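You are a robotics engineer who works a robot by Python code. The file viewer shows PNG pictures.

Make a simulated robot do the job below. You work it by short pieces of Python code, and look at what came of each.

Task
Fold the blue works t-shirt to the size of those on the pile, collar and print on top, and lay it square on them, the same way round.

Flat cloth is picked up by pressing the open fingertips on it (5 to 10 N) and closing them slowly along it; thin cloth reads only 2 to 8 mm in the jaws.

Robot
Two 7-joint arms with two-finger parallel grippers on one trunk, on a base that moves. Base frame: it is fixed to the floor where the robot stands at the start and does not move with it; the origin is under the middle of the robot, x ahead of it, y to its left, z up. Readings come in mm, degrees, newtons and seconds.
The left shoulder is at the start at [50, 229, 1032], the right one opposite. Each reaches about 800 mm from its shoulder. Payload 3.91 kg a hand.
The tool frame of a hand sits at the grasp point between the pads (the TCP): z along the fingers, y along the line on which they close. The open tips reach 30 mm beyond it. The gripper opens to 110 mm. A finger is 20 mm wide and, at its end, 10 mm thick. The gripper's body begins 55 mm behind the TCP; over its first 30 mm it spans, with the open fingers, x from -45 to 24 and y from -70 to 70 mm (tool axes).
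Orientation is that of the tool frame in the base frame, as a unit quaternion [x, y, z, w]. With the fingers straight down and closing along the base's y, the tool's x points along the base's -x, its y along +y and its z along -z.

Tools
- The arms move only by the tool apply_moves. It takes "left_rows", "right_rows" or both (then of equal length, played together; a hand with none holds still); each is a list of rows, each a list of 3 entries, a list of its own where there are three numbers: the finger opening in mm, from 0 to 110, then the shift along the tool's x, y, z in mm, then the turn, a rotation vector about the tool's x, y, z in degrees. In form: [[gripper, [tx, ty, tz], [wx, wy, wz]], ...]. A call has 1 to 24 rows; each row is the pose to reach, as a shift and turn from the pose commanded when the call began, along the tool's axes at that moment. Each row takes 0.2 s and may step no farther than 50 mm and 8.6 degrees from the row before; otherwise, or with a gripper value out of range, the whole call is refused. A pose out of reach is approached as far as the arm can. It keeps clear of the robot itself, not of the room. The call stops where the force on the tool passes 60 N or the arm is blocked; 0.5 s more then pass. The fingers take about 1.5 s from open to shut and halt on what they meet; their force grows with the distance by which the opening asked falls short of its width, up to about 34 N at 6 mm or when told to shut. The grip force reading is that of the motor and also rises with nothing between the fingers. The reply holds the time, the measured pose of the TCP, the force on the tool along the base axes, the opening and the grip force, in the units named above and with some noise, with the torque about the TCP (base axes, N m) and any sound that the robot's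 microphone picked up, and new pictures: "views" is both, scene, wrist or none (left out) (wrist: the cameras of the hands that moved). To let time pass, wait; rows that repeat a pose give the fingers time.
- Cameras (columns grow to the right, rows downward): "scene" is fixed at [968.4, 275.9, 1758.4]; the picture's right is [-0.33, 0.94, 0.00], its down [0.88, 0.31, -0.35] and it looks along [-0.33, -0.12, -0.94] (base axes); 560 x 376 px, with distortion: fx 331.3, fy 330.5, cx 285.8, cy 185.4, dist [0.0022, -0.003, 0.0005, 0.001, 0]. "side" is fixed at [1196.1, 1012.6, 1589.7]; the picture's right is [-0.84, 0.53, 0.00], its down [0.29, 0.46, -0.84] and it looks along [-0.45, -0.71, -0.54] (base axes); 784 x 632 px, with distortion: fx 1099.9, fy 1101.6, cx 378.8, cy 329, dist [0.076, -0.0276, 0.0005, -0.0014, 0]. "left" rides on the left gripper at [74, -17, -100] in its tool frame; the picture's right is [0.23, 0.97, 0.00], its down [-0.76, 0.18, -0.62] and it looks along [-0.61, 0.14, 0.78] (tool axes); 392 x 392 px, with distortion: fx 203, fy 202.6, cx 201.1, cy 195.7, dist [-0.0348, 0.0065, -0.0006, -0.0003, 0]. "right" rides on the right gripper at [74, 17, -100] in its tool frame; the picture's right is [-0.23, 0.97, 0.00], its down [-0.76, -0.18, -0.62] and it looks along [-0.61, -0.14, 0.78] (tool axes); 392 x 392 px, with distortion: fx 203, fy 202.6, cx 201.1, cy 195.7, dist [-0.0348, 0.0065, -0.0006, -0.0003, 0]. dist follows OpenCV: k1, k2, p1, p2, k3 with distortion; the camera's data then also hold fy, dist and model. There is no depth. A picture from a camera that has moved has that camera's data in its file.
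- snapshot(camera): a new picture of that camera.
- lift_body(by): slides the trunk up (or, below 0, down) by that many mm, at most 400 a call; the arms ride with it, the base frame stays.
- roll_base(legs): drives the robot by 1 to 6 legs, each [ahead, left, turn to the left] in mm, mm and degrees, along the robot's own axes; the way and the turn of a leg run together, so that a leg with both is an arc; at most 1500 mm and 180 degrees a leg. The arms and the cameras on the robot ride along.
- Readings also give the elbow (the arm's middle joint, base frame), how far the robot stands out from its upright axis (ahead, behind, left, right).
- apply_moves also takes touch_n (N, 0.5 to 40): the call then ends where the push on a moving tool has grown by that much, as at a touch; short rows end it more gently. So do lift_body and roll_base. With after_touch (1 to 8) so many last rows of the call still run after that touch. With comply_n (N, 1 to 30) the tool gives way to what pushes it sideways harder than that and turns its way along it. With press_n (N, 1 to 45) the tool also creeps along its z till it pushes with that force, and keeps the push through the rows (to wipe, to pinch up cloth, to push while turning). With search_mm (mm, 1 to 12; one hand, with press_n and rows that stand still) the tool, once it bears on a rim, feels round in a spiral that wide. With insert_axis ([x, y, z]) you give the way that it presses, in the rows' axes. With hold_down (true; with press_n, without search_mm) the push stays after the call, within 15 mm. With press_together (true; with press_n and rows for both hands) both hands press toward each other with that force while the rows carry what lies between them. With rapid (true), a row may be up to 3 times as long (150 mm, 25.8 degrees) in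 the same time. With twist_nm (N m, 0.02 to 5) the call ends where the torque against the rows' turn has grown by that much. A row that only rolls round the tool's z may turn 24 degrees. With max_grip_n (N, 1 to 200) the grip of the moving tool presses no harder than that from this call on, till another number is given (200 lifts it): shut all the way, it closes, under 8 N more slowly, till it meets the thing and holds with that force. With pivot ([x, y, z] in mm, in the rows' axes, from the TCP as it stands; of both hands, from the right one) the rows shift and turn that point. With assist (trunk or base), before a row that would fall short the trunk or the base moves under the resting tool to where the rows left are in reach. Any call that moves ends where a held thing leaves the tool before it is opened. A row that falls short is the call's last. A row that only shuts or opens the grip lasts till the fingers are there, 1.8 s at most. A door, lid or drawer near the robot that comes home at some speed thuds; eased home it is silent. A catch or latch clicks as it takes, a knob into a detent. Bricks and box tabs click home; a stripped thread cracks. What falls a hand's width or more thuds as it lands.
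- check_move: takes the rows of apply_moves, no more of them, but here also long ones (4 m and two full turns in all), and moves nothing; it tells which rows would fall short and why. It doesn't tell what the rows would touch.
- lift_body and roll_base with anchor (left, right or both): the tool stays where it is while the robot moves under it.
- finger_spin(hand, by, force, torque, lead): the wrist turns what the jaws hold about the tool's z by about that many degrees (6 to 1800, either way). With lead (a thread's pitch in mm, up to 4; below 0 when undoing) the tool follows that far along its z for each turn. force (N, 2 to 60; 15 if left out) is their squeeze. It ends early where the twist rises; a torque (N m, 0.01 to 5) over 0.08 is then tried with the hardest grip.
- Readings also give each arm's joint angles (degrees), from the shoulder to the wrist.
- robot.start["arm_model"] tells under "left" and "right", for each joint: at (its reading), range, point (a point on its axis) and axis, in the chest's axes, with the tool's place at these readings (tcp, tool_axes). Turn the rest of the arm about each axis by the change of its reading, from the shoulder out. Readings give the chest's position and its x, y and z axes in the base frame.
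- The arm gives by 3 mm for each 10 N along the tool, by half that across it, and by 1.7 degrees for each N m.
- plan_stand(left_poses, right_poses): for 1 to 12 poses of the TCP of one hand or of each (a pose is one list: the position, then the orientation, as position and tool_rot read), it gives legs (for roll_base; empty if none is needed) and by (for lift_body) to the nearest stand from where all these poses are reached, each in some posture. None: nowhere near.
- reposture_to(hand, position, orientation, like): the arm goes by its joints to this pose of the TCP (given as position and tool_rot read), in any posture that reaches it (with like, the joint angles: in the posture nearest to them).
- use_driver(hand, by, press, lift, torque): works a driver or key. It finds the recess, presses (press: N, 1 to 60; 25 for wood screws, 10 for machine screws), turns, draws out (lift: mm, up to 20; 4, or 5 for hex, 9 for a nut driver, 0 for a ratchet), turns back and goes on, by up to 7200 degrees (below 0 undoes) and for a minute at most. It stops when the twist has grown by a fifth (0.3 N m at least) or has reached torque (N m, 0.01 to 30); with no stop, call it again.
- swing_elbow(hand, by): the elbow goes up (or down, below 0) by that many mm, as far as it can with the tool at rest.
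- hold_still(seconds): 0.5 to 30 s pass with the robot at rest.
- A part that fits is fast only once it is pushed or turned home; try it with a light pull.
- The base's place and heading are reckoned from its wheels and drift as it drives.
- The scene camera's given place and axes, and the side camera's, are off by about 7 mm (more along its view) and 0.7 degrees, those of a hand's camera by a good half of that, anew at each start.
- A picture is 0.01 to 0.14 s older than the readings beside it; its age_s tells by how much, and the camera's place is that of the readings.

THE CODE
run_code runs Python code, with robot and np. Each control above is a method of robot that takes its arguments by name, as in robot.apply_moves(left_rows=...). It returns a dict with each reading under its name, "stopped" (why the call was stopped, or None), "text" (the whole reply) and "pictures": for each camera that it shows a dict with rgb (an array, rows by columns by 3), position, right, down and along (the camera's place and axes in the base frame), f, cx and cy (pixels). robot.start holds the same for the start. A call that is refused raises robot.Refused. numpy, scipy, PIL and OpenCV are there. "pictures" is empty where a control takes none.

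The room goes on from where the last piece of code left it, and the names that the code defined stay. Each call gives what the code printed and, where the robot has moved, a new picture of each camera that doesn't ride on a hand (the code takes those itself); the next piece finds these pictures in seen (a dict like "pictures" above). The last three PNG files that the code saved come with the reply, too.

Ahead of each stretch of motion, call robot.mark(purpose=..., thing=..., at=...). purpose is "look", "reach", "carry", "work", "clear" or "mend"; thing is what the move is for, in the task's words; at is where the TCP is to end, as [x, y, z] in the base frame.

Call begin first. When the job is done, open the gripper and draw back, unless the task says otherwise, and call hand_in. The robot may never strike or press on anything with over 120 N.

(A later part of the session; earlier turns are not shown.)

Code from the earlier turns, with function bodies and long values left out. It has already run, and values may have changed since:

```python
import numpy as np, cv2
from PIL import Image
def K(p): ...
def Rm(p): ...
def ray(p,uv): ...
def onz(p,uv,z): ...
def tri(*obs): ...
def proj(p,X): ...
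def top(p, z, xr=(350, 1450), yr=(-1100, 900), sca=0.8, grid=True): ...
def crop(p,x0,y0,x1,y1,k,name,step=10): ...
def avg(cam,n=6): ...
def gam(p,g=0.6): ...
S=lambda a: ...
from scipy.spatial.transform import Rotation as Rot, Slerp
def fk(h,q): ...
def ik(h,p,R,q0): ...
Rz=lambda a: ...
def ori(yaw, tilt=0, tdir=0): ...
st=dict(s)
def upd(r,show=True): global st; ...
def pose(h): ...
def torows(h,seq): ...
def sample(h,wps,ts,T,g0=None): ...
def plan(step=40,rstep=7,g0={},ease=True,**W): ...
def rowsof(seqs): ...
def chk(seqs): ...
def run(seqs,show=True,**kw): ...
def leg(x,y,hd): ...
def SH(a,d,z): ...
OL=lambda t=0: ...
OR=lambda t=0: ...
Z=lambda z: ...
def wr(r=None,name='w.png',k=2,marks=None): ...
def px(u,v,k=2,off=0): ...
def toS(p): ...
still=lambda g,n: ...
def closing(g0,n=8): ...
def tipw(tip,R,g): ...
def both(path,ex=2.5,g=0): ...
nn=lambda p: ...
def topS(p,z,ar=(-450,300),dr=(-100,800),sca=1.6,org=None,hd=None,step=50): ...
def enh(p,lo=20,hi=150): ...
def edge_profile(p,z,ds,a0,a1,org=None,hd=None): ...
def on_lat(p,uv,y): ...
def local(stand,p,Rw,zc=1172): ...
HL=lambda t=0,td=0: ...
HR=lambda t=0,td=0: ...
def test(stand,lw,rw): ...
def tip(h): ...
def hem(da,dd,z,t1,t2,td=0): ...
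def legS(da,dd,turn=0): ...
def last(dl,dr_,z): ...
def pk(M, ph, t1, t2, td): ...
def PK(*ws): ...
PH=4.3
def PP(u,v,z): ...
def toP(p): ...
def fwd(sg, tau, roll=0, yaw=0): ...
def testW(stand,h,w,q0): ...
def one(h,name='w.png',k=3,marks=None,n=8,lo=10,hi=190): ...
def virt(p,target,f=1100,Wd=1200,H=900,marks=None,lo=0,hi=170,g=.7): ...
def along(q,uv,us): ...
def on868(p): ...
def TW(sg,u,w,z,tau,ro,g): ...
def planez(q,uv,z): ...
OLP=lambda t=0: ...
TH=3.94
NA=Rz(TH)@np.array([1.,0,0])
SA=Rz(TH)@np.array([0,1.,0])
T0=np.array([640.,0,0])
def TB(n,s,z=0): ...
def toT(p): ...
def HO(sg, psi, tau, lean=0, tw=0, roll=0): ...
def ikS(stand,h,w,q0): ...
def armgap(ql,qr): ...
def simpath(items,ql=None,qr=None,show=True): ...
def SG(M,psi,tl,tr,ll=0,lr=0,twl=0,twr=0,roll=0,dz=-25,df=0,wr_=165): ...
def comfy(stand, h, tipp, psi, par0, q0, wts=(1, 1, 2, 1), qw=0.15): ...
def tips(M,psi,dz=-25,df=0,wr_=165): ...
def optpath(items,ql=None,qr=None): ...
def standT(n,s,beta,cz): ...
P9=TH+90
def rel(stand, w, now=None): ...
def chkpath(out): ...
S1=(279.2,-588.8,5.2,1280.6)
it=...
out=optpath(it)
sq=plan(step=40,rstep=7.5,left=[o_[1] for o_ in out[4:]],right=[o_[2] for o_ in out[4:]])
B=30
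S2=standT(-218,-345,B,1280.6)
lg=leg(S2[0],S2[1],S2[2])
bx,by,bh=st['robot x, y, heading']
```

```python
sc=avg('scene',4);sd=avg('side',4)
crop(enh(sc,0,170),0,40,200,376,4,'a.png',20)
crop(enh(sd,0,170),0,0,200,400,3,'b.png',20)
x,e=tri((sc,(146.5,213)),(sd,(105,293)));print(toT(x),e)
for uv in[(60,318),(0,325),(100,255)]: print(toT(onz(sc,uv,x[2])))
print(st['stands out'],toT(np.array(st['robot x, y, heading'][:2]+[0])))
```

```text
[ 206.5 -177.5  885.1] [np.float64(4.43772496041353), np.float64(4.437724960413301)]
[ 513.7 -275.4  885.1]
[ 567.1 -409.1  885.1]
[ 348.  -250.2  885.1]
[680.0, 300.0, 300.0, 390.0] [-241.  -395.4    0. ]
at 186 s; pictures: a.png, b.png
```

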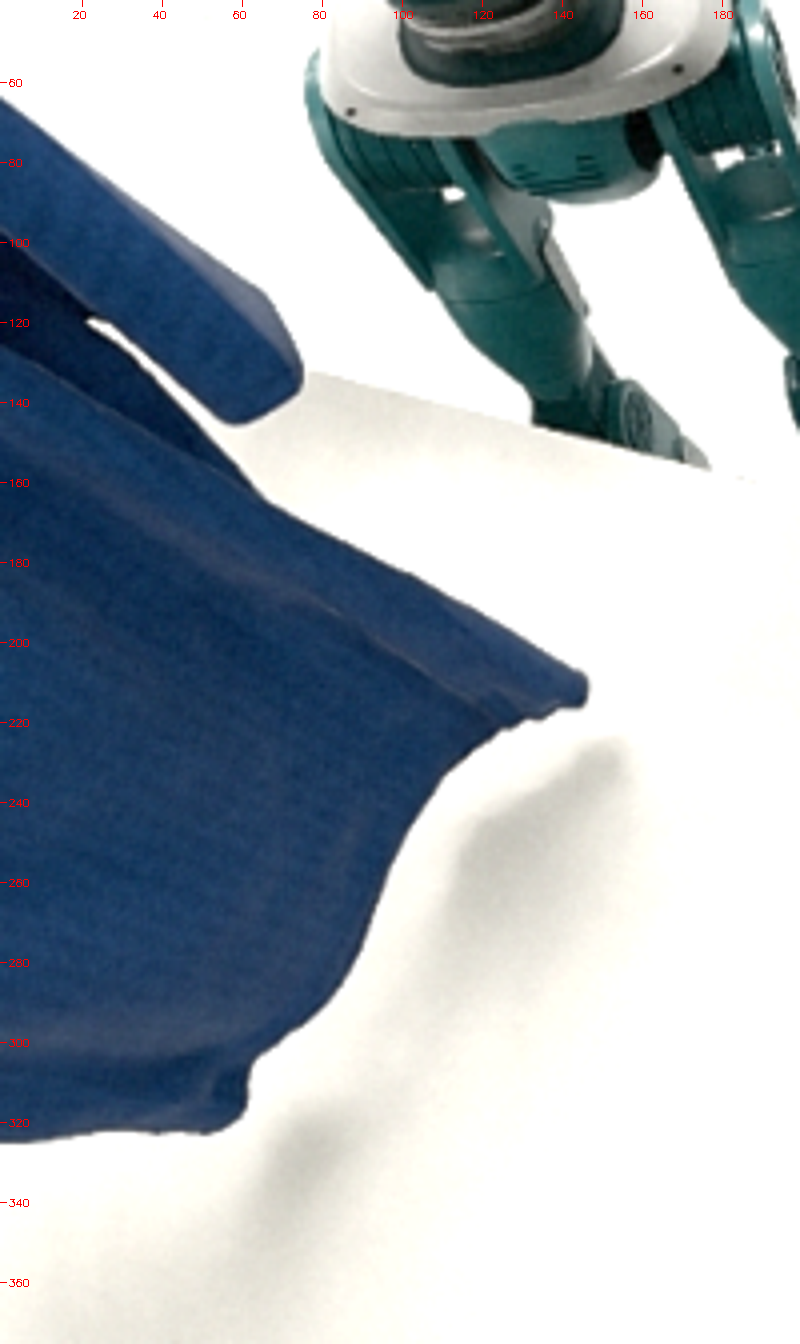

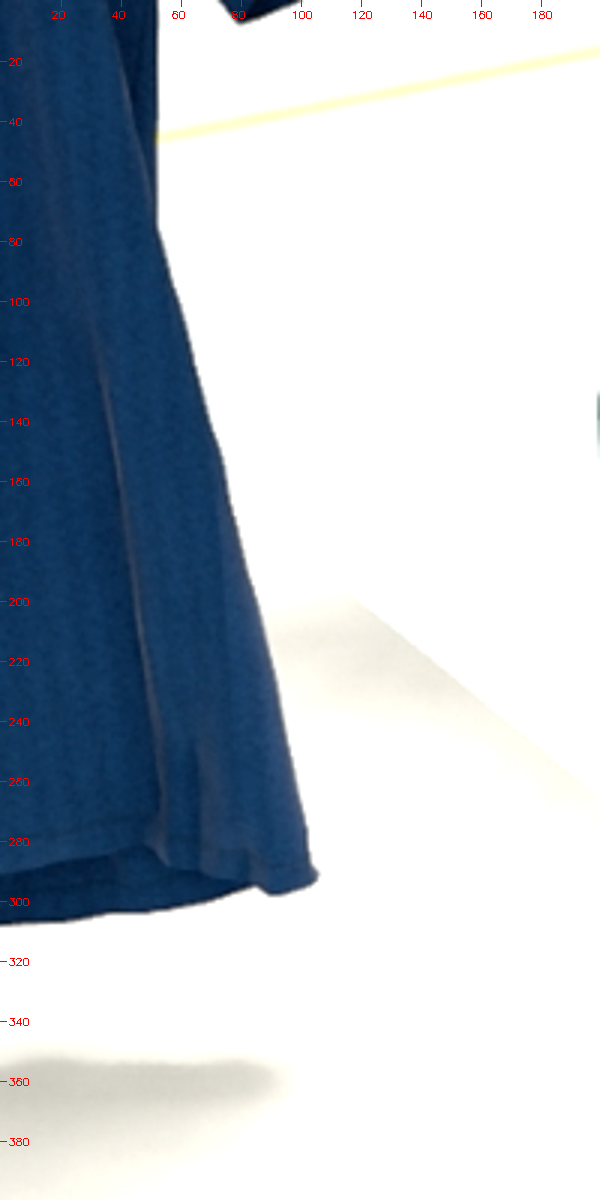

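```python
def here(): return tuple(st['robot x, y, heading'])+(st['chest position'][2],)
Sn=here();cN=238
it=[(Sn,tips(TB(255,-325,1475),P9-3,-25,0,163),P9-3,(65,30,0,0),(42,20,0,0)),
(Sn,tips(TB(cN,-310,1415),P9,-25,0,163),P9,(65,25,0,0),(45,25,0,0)),
(Sn,tips(TB(cN,-200,1310),P9,-25,0,163),P9,(62,15,0,0),(45,25,0,0)),
(Sn,tips(TB(cN,-65,1195),P9,-22,-8,163),P9,(62,10,0,0),(50,25,0,0))]
out=optpath(it)
Sa=standT(-245,-395+170+280,25,1170)
it2=[(Sa,tips(TB(cN,105,1085),P9,-22,-8,163),P9,(70,10,0,0),(55,25,0,0)),
(Sa,tips(TB(cN,240,940),P9,-15,-15,163),P9,(80,5,0,0),(70,22,0,0)),
(Sa,tips(TB(cN,370,815),P9,0,-25,163),P9,(85,0,0,0),(80,22,0,0))]
out2=optpath(it2,*simpath(out,show=False))
r=chkpath(out+out2)
```

```text
[ 427 -411   29 1280] L [152   3 -89  80 -71  88  44] [72 41 -2 -1] 1 R [ 143   35 -127   61  -37   62 -127] [43 19  0  0] 0 gap 268
[ 427 -411   29 1280] L [149   3 -90  87 -68  90  52] [73 33 -2  0] 0 R [ 144   38 -129   78  -46   50 -119] [46 24  0  0] 0 gap 253
[ 427 -411   29 1280] L [ 141    7 -103   94  -68   96   50] [62 15  0  0] 0 R [ 130   26 -129   78  -55   33 -107] [45 24  0  0] 0 gap 231
[ 427 -411   29 1280] L [ 131   22 -118  106  -82   86   47] [62  9  0  0] 0 R [ 111    5 -126   56  -66   31  -98] [49 24  0  0] 0 gap 216
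[ 392   38   29 1170] L [118   2 -91 101 -79  79  73] [90 17 -2 -1] 1 R [ 116   55 -115   97  -87   45 -103] [56 24  0  0] 0 gap 246
[ 392   38   29 1170] L [ 106   11 -109  102  -87   78   64] [80  5  0  0] 0 R [ 101   23 -119   74  -93   45  -95] [69 22  0  0] 0 gap 212
[ 392   38   29 1170] L [  93   25 -119   93  -93   66   44] [84  0  0  0] 0 R [  74    2  -97   40 -115   38  -98] [62 27  1  0] 1 gap 205
every row is in reach
at 186 s; pictures: scene, side
```

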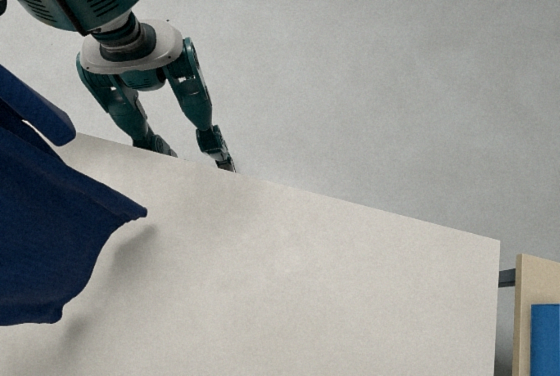

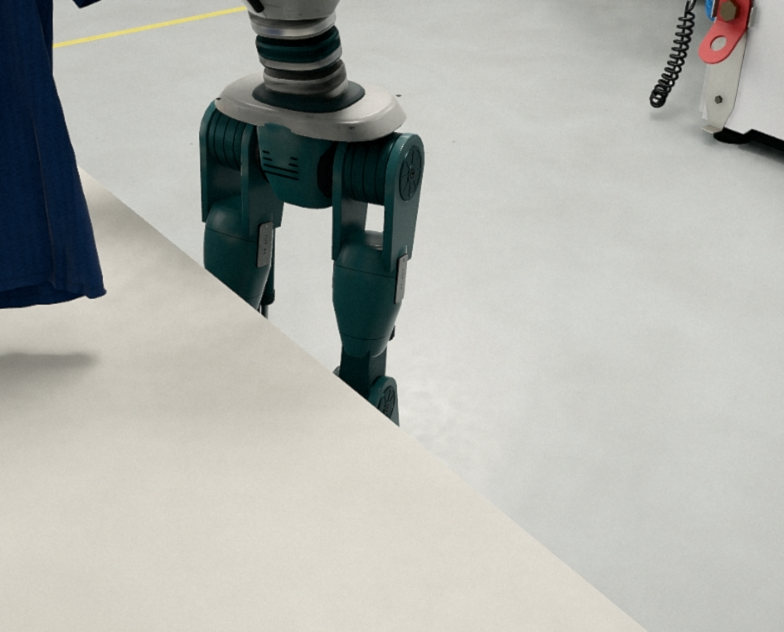

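```python
it=[(Sn,tips(TB(258,-330,1488),P9-3,-25,0,163),P9-3,(65,30,0,0),(42,20,0,0)),
(Sn,tips(TB(cN+4,-275,1448),P9,-25,0,163),P9,(65,25,0,0),(45,25,0,0)),
(Sn,tips(TB(cN,-175,1365),P9,-25,0,163),P9,(62,17,0,0),(45,25,0,0)),
(Sn,tips(TB(cN,-55,1215),P9,-22,-8,163),P9,(62,10,0,0),(50,25,0,0))]
out=optpath(it)
robot.mark(purpose='mend',thing='blue works t-shirt',at=[float(v) for v in TB(cN,370,845)])
sq=plan(step=28,rstep=6,left=[o_[1] for o_ in out],right=[o_[2] for o_ in out])
chk(sq)
r=run(sq,views='none')
o=wr()
```

```text
[ 427 -411   29 1280] L [152   2 -88  78 -71  87  43] [73 43 -3 -1] 1 R [ 143   34 -126   57  -36   64 -128] [43 19  0  0] 0 gap 264
[ 427 -411   29 1280] L [149   4 -91  80 -68  97  44] [69 31 -1  0] 0 R [ 143   30 -129   67  -41   52 -121] [45 24  0  0] 0 gap 250
[ 427 -411   29 1280] L [ 147   10 -105   90  -66   97   41] [62 17  0  0] 0 R [ 133   19 -129   68  -46   39 -111] [45 24  0  0] 0 gap 231
[ 427 -411   29 1280] L [ 134   23 -120  104  -79   86   43] [62  9  0  0] 0 R [ 110    5 -120   52  -67   35 -100] [48 24  0  0] 0 gap 220
19 rows: every row is in reach
t 190.1 stopped None base [426.7, -411.0, 29.0] chest [427.6, -408.6, 1280.3]
  left [766.1, -60.4, 1240.6] F [0.0, 0.3, 0.0] gap 2.3 34.0 q [128.4, 25.3, -112.1, 105.0, -83.8, 92.2, 44.2]
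  right [1033.9, -54.3, 1213.3] F [0.0, 0.5, -0.5] gap 4.7 33.8 q [113.4, 2.9, -128.6, 53.8, -56.8, 30.2, -102.8]
at 193 s; pictures: scene, side, w.png
```

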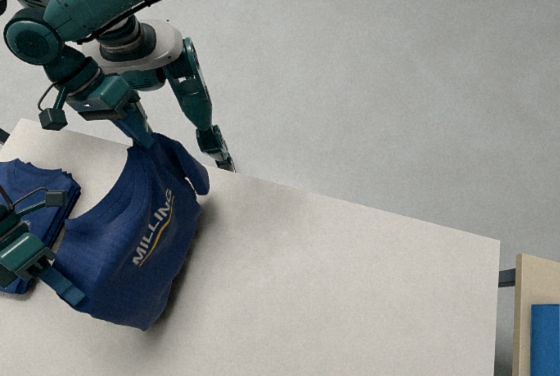

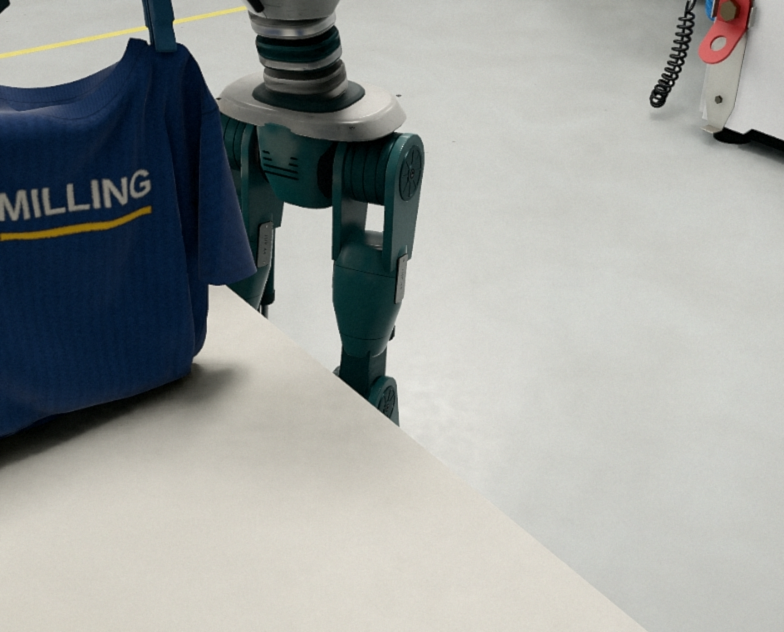

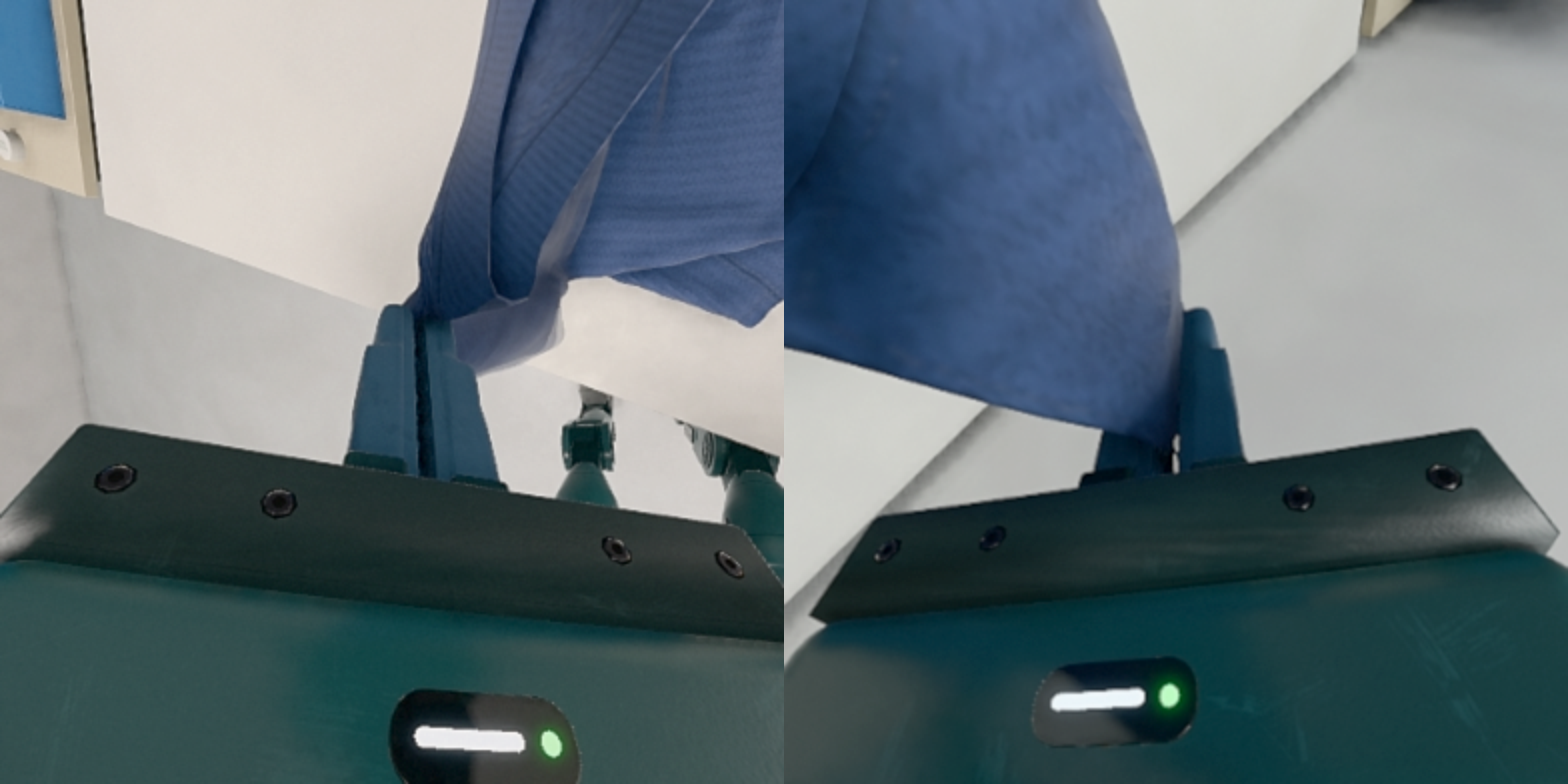

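```python
def goT(n,s,beta,**kw):
    S_=standT(n,s,beta,0);r=upd(robot.roll_base(legs=[leg(S_[0],S_[1],S_[2])],**kw));print('base nT',toT(np.array(st['robot x, y, heading'][:2]+[0])).round(),'tips',toT(tip('left')).round(),toT(tip('right')).round());return r
r=goT(-246,-395+190,25)
if not r['stopped']:
    r=upd(robot.lift_body(by=-125))
o=wr()
```

```text
t 197.2 stopped None base [409.2, -218.4, 28.3] chest [408.5, -220.1, 1280.2]
  left [748.9, 125.7, 1241.2] F [0.3, -0.1, -0.1] gap 2.3 33.9 q [128.4, 25.3, -112.0, 105.0, -83.7, 92.3, 44.2]
  right [1017.0, 130.5, 1213.4] F [0.3, 0.4, -0.8] gap 4.7 33.8 q [113.4, 3.0, -128.6, 53.7, -56.8, 30.2, -102.8]
base nT [-245. -202.    0.] tips [ 122.  132. 1215.] [ 397.  123. 1193.]
t 199.8 stopped None base [409.2, -218.0, 28.4] chest [408.1, -219.2, 1155.2]
  left [748.5, 127.1, 1116.8] F [0.1, -0.1, 0.0] gap 2.3 33.9 q [128.5, 25.3, -112.1, 104.9, -83.7, 92.2, 44.1]
  right [1016.9, 131.1, 1089.8] F [0.0, 0.6, -0.6] gap 4.7 34.1 q [113.4, 3.1, -128.3, 53.7, -57.1, 30.4, -102.8]
at 202 s; pictures: scene, side, w.png
```

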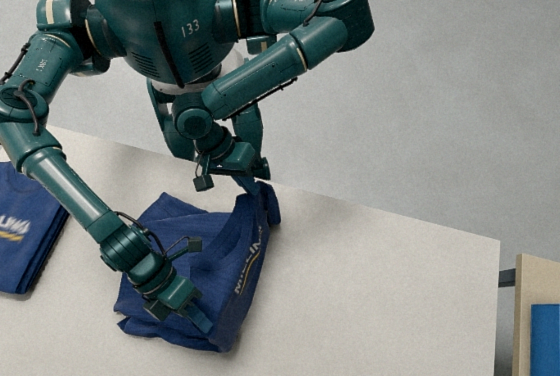

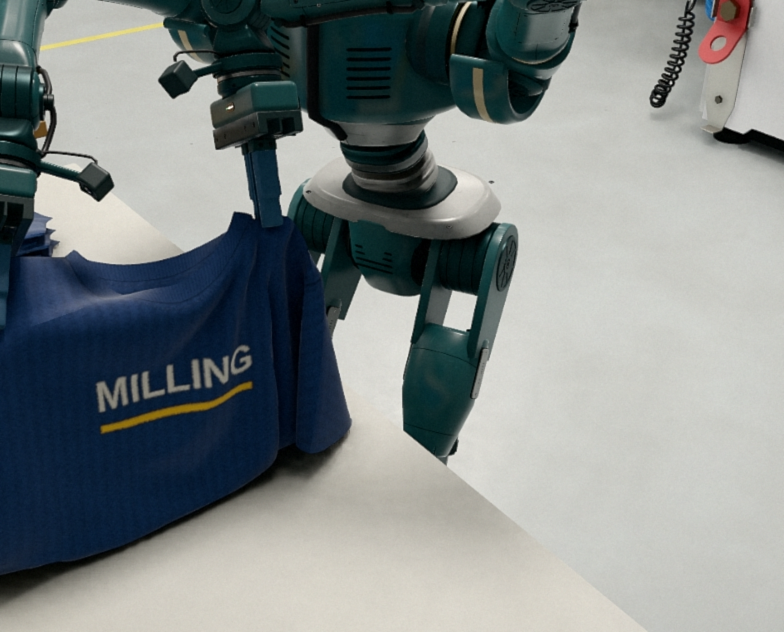

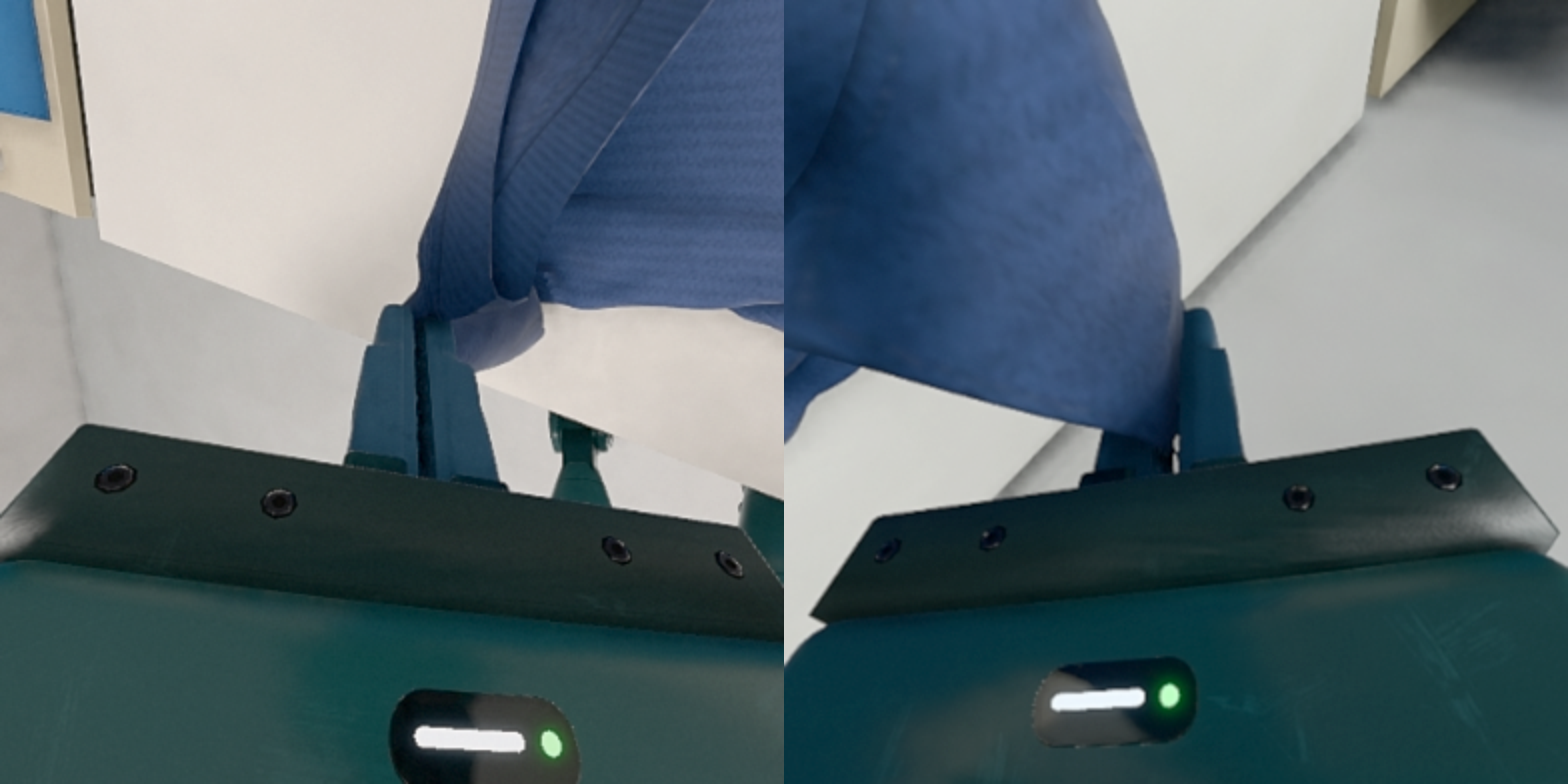

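```python
cur={h:(pose(h)[0],pose(h)[1],0) for h in('left','right')}
for ds in(150,200,240,280):
    Sx=standT(-245,-202+ds,24.5,1155)
    simpath([(Sx,cur['left'],cur['right'])]);chkpath([(Sx,cur['left'],cur['right'])])
sc=avg('scene',4)
def topT(p,z=802,nr=(-100,650),sr=(-500,700),sca=1.2,step=50): return topS(p,z,nr,sr,sca,T0,TH,step)
Image.fromarray(topT(enh(sc,0,190))).save('a.png')
```

```text
[ 399  -69   28 1155] L [ 133    3 -108   99  -71   91   59] 0.0 R [ 118   33 -121   86  -82   32  -93] 0.0 gap 223
every row is in reach
[ 396  -19   28 1155] L [ 133   -5 -106   94  -68   93   61] 0.0 R [ 119   42 -120   92  -83   33  -96] 0.0 gap 222
every row is in reach
[ 393   21   28 1155] L [ 132  -12 -103   88  -67   95   63] 0.0 R [ 119   49 -120   96  -82   35 -101] 0.0 gap 221
every row is in reach
[ 390   61   28 1155] L [ 131  -18 -100   82  -67   98   65] 0.0 R [ 120   57 -119   99  -81   37 -106] 0.0 gap 218
every row is in reach
at 202 s; pictures: scene, side, a.png
```

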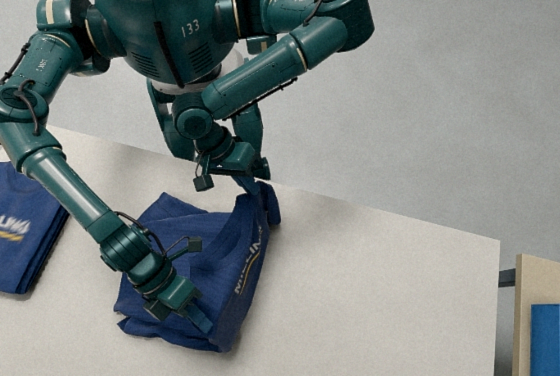

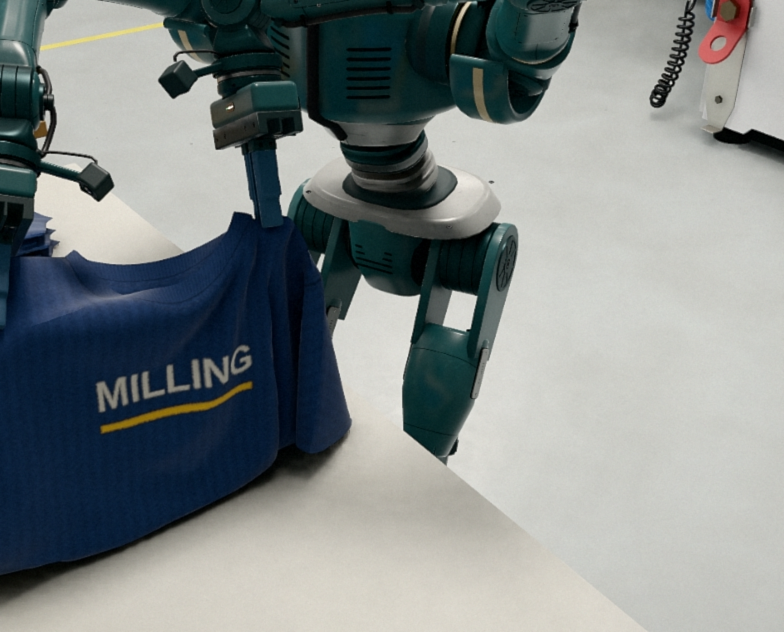

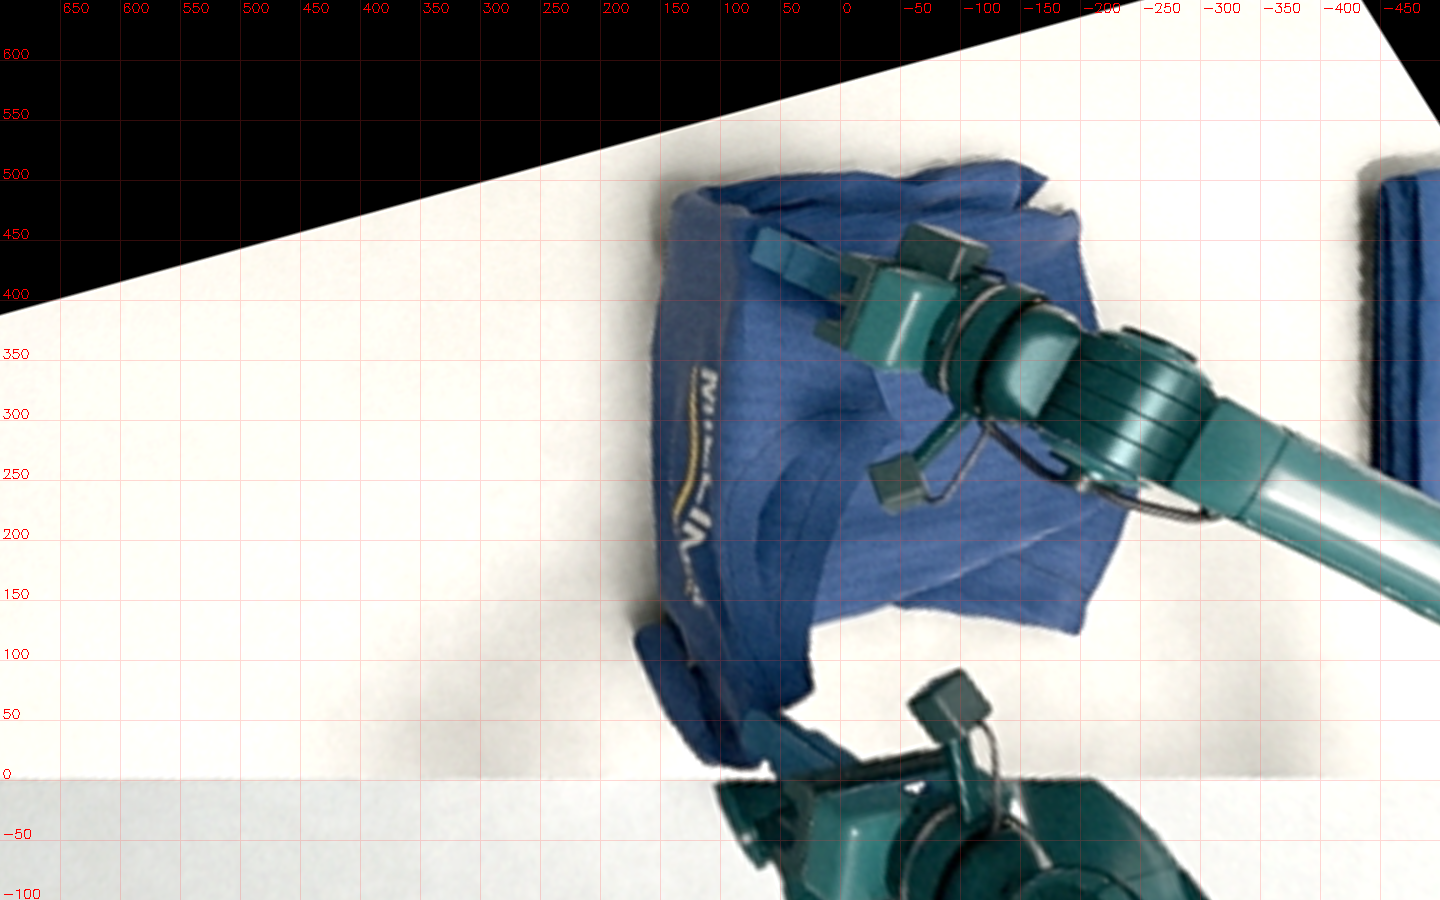

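```python
r=goT(-240,-202+270,24.5,anchor='both')
Sn=here();s0=toT(tip('left'))[1]
it=[(Sn,tips(TB(cN,s0+150,975),P9,-15,-15,167),P9,(72,5,0,0),(62,23,0,0)),
(Sn,tips(TB(cN,s0+240,870),P9,-5,-22,167),P9,(82,0,0,0),(72,23,0,0)),
(Sn,tips(TB(cN,s0+295,815),P9,0,-28,167),P9,(88,0,0,0),(80,23,0,0))]
out=optpath(it)
sq=plan(step=30,rstep=6,left=[o_[1] for o_ in out],right=[o_[2] for o_ in out])
chk(sq)
```

```text
t 207.7 stopped None base [388.3, 51.9, 28.7] chest [390.7, 50.7, 1155.8]
  left [746.1, 127.8, 1115.5] F [0.0, 0.4, -0.1] gap 2.3 34.6 q [129.2, -15.9, -99.1, 84.4, -69.0, 98.6, 65.5]
  right [1014.2, 132.9, 1088.5] F [0.1, 0.7, -0.6] gap 4.7 33.8 q [134.7, 47.5, -141.6, 99.0, -66.1, 24.3, -110.1]
base nT [-248.   69.    0.] tips [ 120.  134. 1089.] [ 395.  126. 1068.]
[ 388   52   29 1156] L [ 116    9 -113  101  -80   83   61] [71  4  0  0] 0 R [ 110   19 -129   72  -76   34  -99] [61 22  0  0] 0 gap 207
[ 388   52   29 1156] L [ 104   23 -121   97  -86   70   46] [81  0  0  0] 0 R [  85    4 -108   45  -98   42  -99] [64 25  1  0] 0 gap 203
[ 388   52   29 1156] L [  97   30 -122   90  -86   62   34] [88  0  0  0] 0 R [  71   -1  -92   34 -119   26  -95] [50 30  2  0] 3 gap 230
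15 rows: every row is in reach
at 208 s; pictures: scene, side
```

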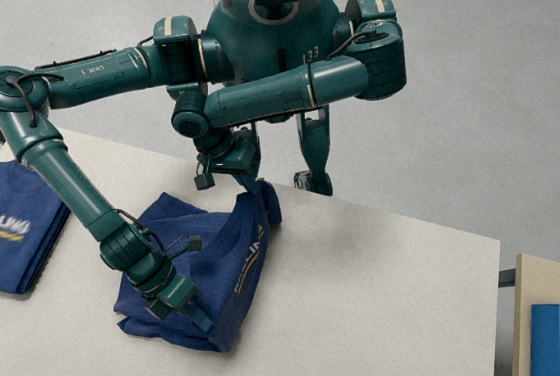

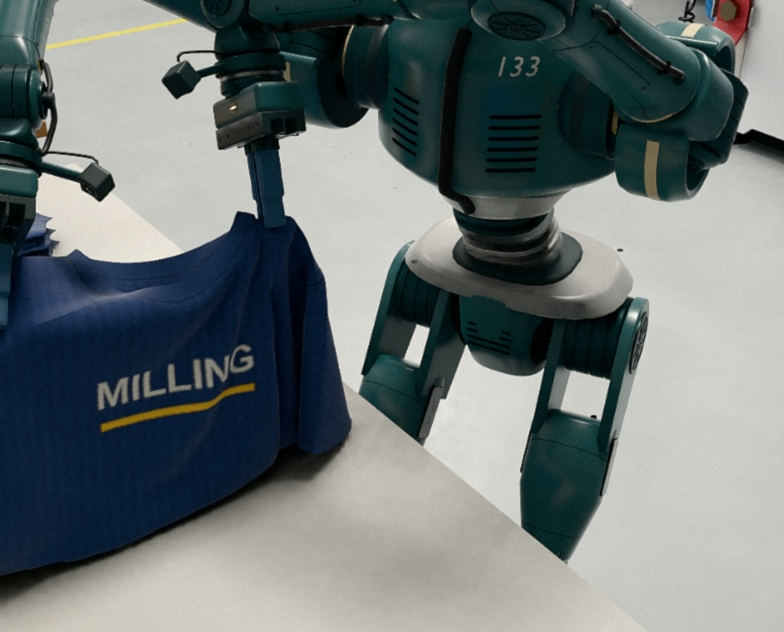

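```python
it=[(Sn,tips(TB(cN-2,s0+130,1000),P9,-15,-15,167),P9,(72,5,0,0),(62,23,0,0)),
(Sn,tips(TB(cN-4,s0+228,885),P9,0,-26,167),P9,(88,0,0,0),(80,23,0,0))]
out=optpath(it)
sq=plan(step=28,rstep=6,left=[o_[1] for o_ in out],right=[o_[2] for o_ in out])
chk(sq)
r=run(sq,views='none')
print(toT(tip('left')),toT(tip('right')))
if not r['stopped']:
    r=upd(robot.lift_body(by=-62))
    r=goT(-246,69+130,24.7)
o=wr()
sc=avg('scene',4);Image.fromarray(topT(enh(sc,0,190))).save('a.png')
```

```text
[ 388   52   29 1156] L [ 118    7 -110  100  -77   85   61] [71  4  0  0] 0 R [ 114   23 -129   77  -76   35  -99] [61 22  0  0] 0 gap 208
[ 388   52   29 1156] L [ 104   26 -117   98  -82   70   44] [87  0  0  0] 0 R [  89    4 -108   48  -99   51 -100] [71 25  1  0] 0 gap 202
13 rows: every row is in reach
t 211.9 stopped None base [388.3, 51.9, 28.7] chest [390.9, 50.7, 1156.8]
  left [738.1, 367.4, 915.0] F [0.3, 0.1, 0.4] gap 2.2 34.5 q [102.8, 27.0, -116.0, 99.2, -83.6, 70.6, 44.4]
  right [1004.7, 353.9, 910.9] F [0.3, 0.3, -0.3] gap 4.7 33.3 q [95.5, 0.7, -125.6, 48.1, -82.4, 42.9, -98.9]
[123.2 361.3 885. ] [400.7 337.  885.2]
t 213.4 stopped None base [388.3, 51.9, 28.7] chest [390.7, 50.2, 1093.3]
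  left [738.2, 367.4, 853.5] F [0.5, 0.0, 1.0] gap 2.2 34.1 q [103.8, 26.7, -117.0, 99.3, -82.7, 69.9, 44.2]
  right [1005.0, 353.1, 849.5] F [0.0, 0.4, -0.2] gap 4.7 33.7 q [96.3, 0.6, -127.1, 48.5, -80.8, 42.4, -99.0]
t 215.3 stopped None base [383.9, 182.5, 28.8] chest [382.0, 182.3, 1093.2]
  left [730.2, 498.1, 853.7] F [0.2, -0.1, 0.7] gap 2.2 34.5 q [103.8, 26.7, -117.0, 99.3, -82.7, 69.9, 44.2]
  right [996.8, 483.4, 848.9] F [0.2, 0.1, -0.6] gap 4.7 34.5 q [96.2, 0.3, -127.2, 48.3, -80.9, 42.5, -99.0]
base nT [-243.  200.    0.] tips [124. 492. 824.] [402. 467. 823.]
at 216 s; pictures: scene, side, w.png, a.png
```

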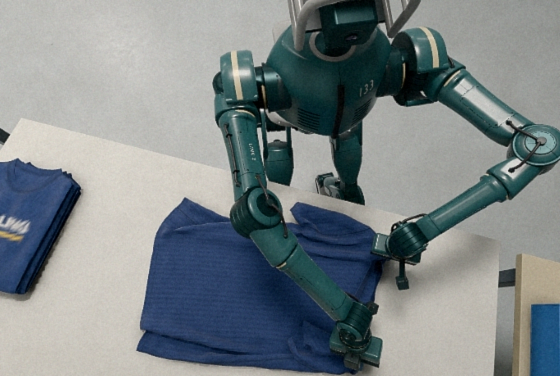

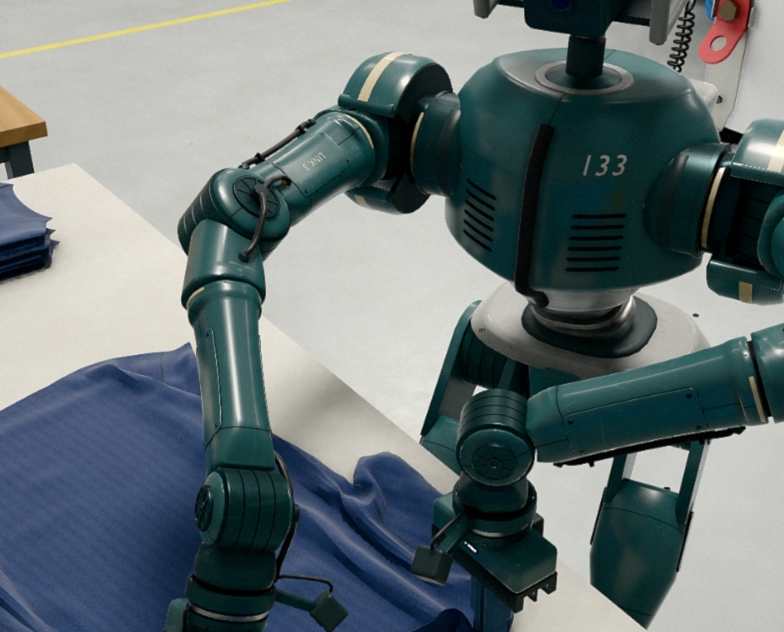

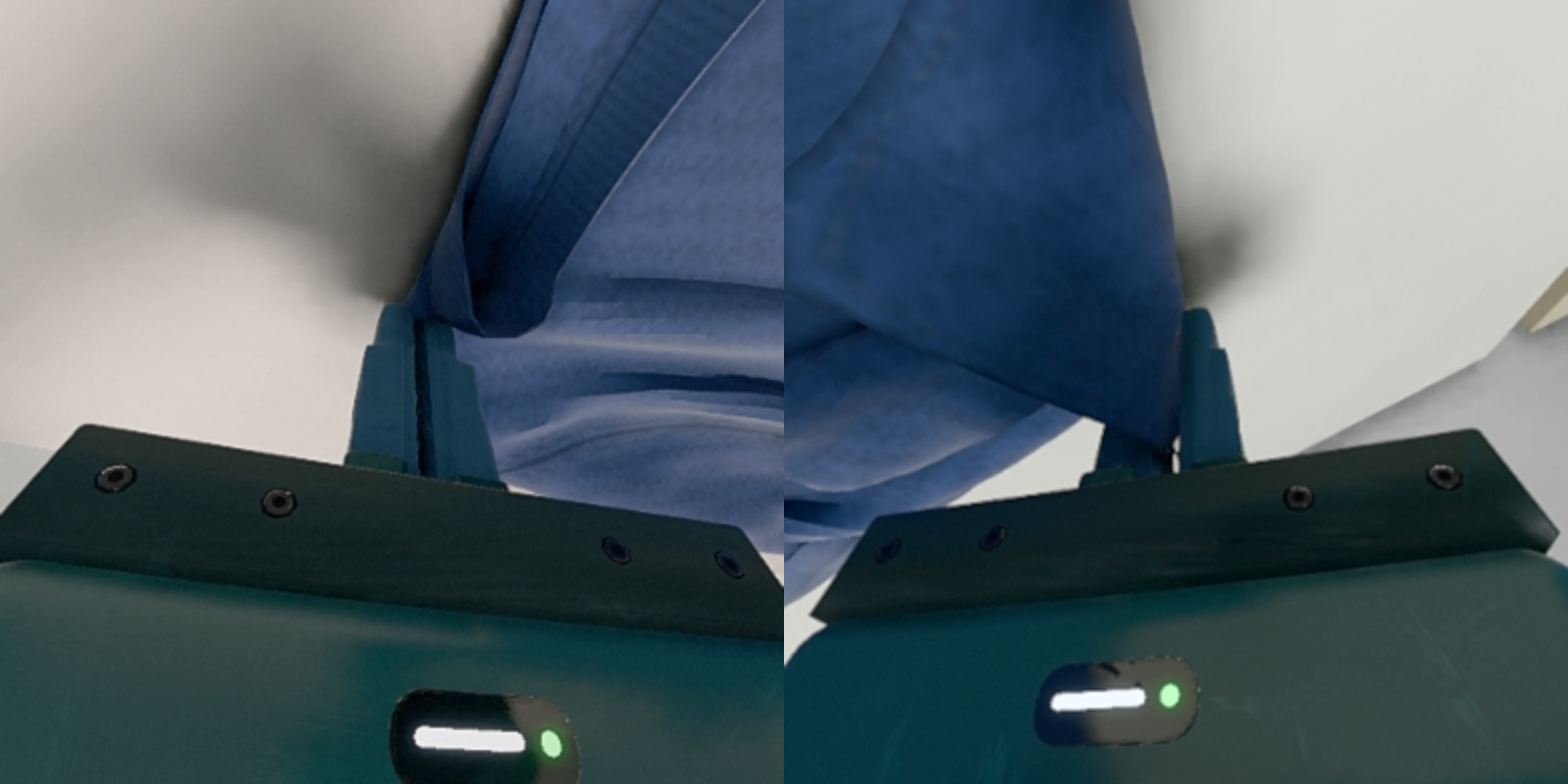

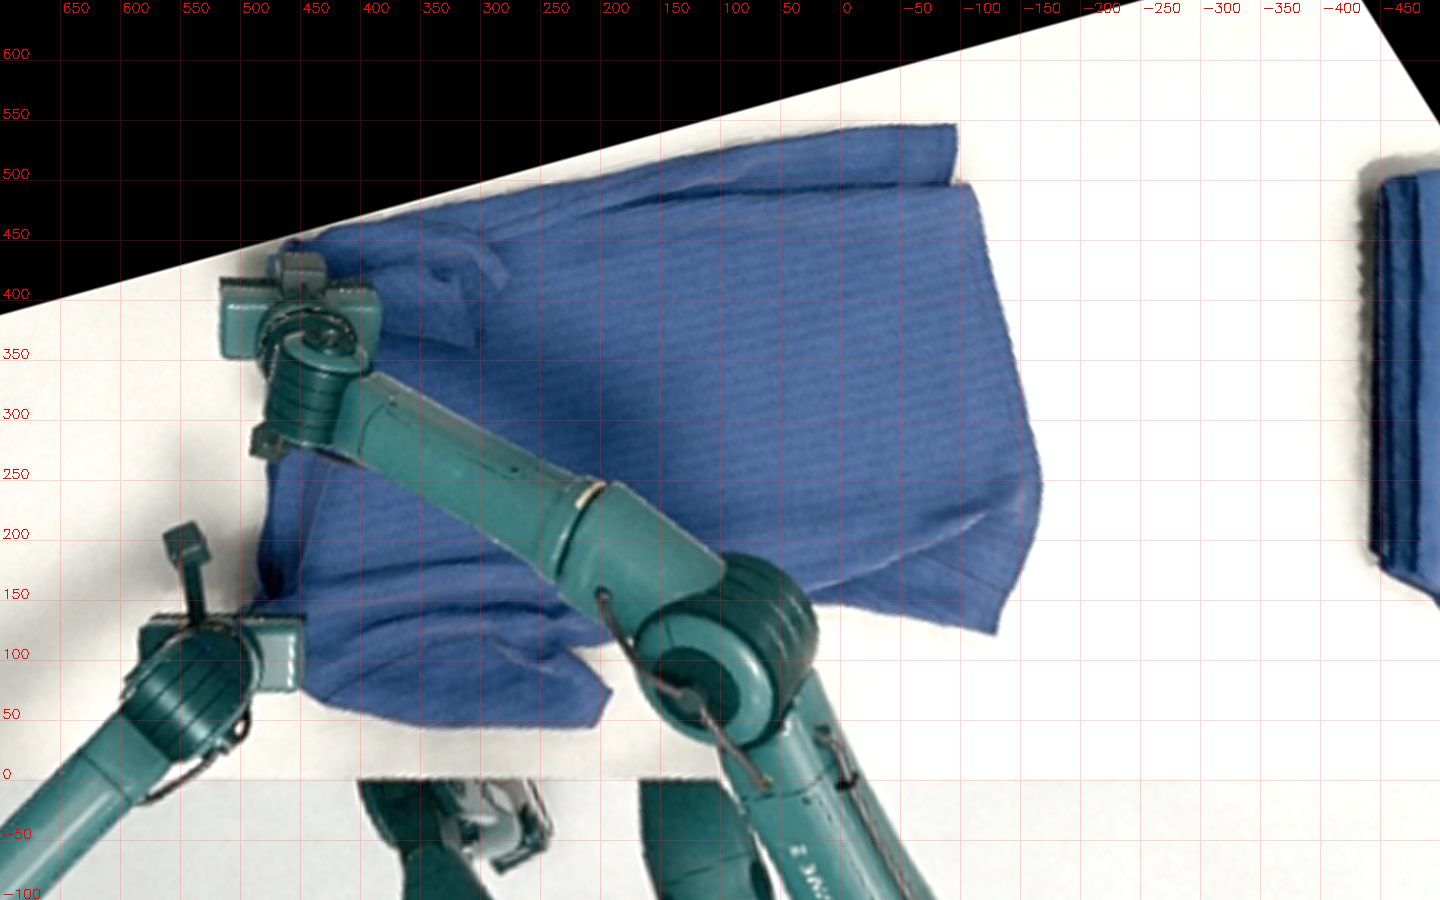

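```python
SG1=standT(-400,105,0,1093)
def OT(sg,yaw=0,t=0,td=0): return ori(TH+sg*90+yaw,t,TH+td)
lt,rt=tip('left'),tip('right');Rl,Rr=pose('left')[1],pose('right')[1]
wl=rel(SG1,tipw(TB(45,212,880),OT(1,45),40));wr2=rel(SG1,tipw(TB(132,-122,880),OT(-1,-14),40))
mid=lambda a,b,t:Slerp([0,1],Rot.from_matrix([a,b]))(t).as_matrix()
robot.mark(purpose='clear',thing='blue works t-shirt',at=[float(v) for v in wl[0]])
sq0=plan(step=14,g0={'left':0,'right':0},ease=False,left=[tipw(lt+8*SA-Z(9),Rl,14),tipw(lt+16*SA-Z(10),Rl,26)],right=[tipw(rt+6*SA-Z(6),Rr,14),tipw(rt+12*SA-Z(6),Rr,26)])
sq0={h:q+[q[-1]] for h,q in sq0.items()}
chk(sq0)
r=run(sq0,views='none')
sq=plan(step=30,g0={'left':26,'right':26},left=[tipw(lt+36*SA+Z(10),Rl,30),tipw(lt+40*SA+Z(55),Rl,36)],right=[tipw(rt+30*SA+Z(22),Rr,30),tipw(rt+34*SA-10*NA+Z(80),Rr,36)])
chk(sq)
r=run(sq,views='none')
o=wr()
```

```text
3 rows: every row is in reach
t 216.3 stopped None base [383.8, 182.9, 28.8] chest [381.9, 183.2, 1093.4]
  left [729.1, 514.7, 843.3] F [0.1, 0.1, 0.5] gap 26.3 0.1 q [102.7, 28.3, -117.8, 98.3, -83.6, 69.1, 42.0]
  right [995.5, 495.7, 842.7] F [0.3, 0.4, -0.5] gap 25.6 0.0 q [94.0, -2.3, -126.3, 43.4, -80.1, 43.3, -101.1]
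5 rows: every row is in reach
t 218.7 stopped None base [383.8, 182.9, 28.8] chest [381.9, 183.2, 1093.4]
  left [726.7, 537.9, 908.2] F [0.3, 0.1, 0.4] gap 35.3 0.2 q [108.8, 32.6, -114.1, 98.4, -78.1, 76.1, 36.6]
  right [984.8, 517.4, 928.7] F [0.1, 0.4, -0.6] gap 34.6 0.0 q [101.1, -4.4, -121.3, 41.6, -76.7, 52.2, -104.1]
at 219 s; pictures: scene, side, w.png
```

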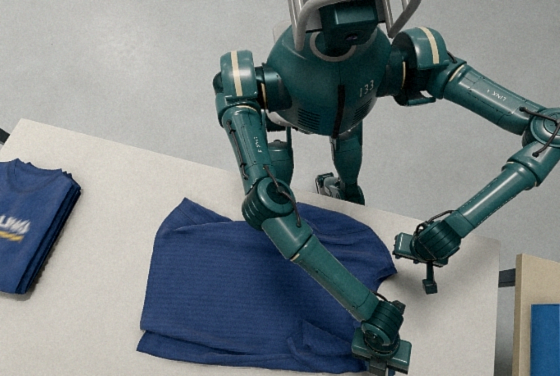

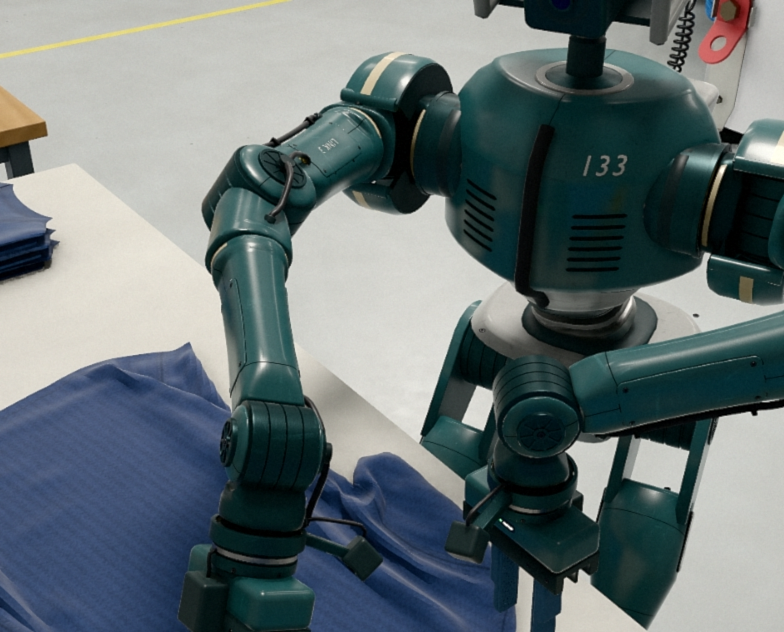

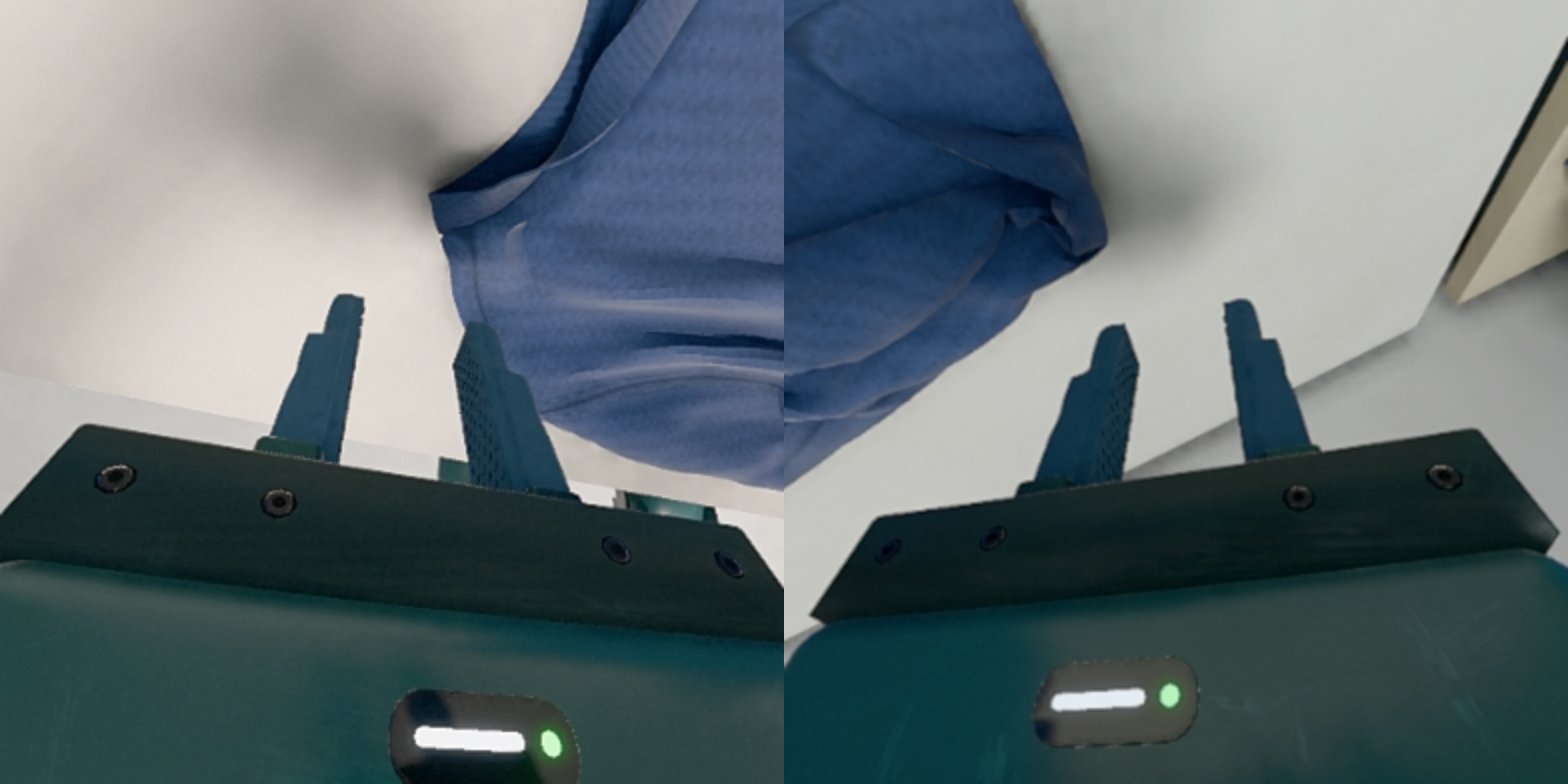

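```python
wl=rel(SG1,tipw(TB(45,212,885),OT(1,45),40));wr2=rel(SG1,tipw(TB(132,-122,885),OT(-1,-14),40))
robot.mark(purpose='reach',thing='near sleeve and hem corner of the blue works t-shirt',at=[float(v) for v in TB(50,215,832)])
sq=plan(step=40,rstep=8,g0={'left':36,'right':36},left=[wl],right=[wr2])
chk(sq)
r=run(sq,views='none')
r=goT(-400,105,0)
o=wr()
sc=avg('scene',4);Image.fromarray(topT(enh(sc,0,190))).save('a.png')
```

```text
12 rows: every row is in reach
t 221.6 stopped None base [383.8, 182.9, 28.8] chest [381.9, 183.1, 1093.3]
  left [722.1, 490.8, 915.1] F [0.4, 0.1, 0.4] gap 38.2 0.0 q [108.1, 30.3, -110.5, 102.3, -77.3, 76.1, 22.8]
  right [958.8, 239.5, 914.7] F [0.2, 0.3, -0.5] gap 40.7 0.1 q [112.6, 35.6, -123.7, 83.3, -68.7, 73.1, -37.0]
t 223.5 stopped None base [235.0, 73.6, 3.4] chest [234.3, 76.6, 1093.3]
  left [673.9, 208.5, 915.2] F [0.3, 0.0, 0.3] gap 38.2 0.1 q [108.0, 30.3, -110.5, 102.3, -77.3, 76.1, 22.9]
  right [779.7, -119.6, 914.9] F [0.4, 0.2, -0.8] gap 40.7 0.1 q [112.6, 35.5, -123.7, 83.1, -68.6, 73.1, -37.1]
base nT [-399.  101.    0.] tips [ 48. 206. 885.] [ 131. -129.  885.]
at 224 s; pictures: scene, side, w.png, a.png
```

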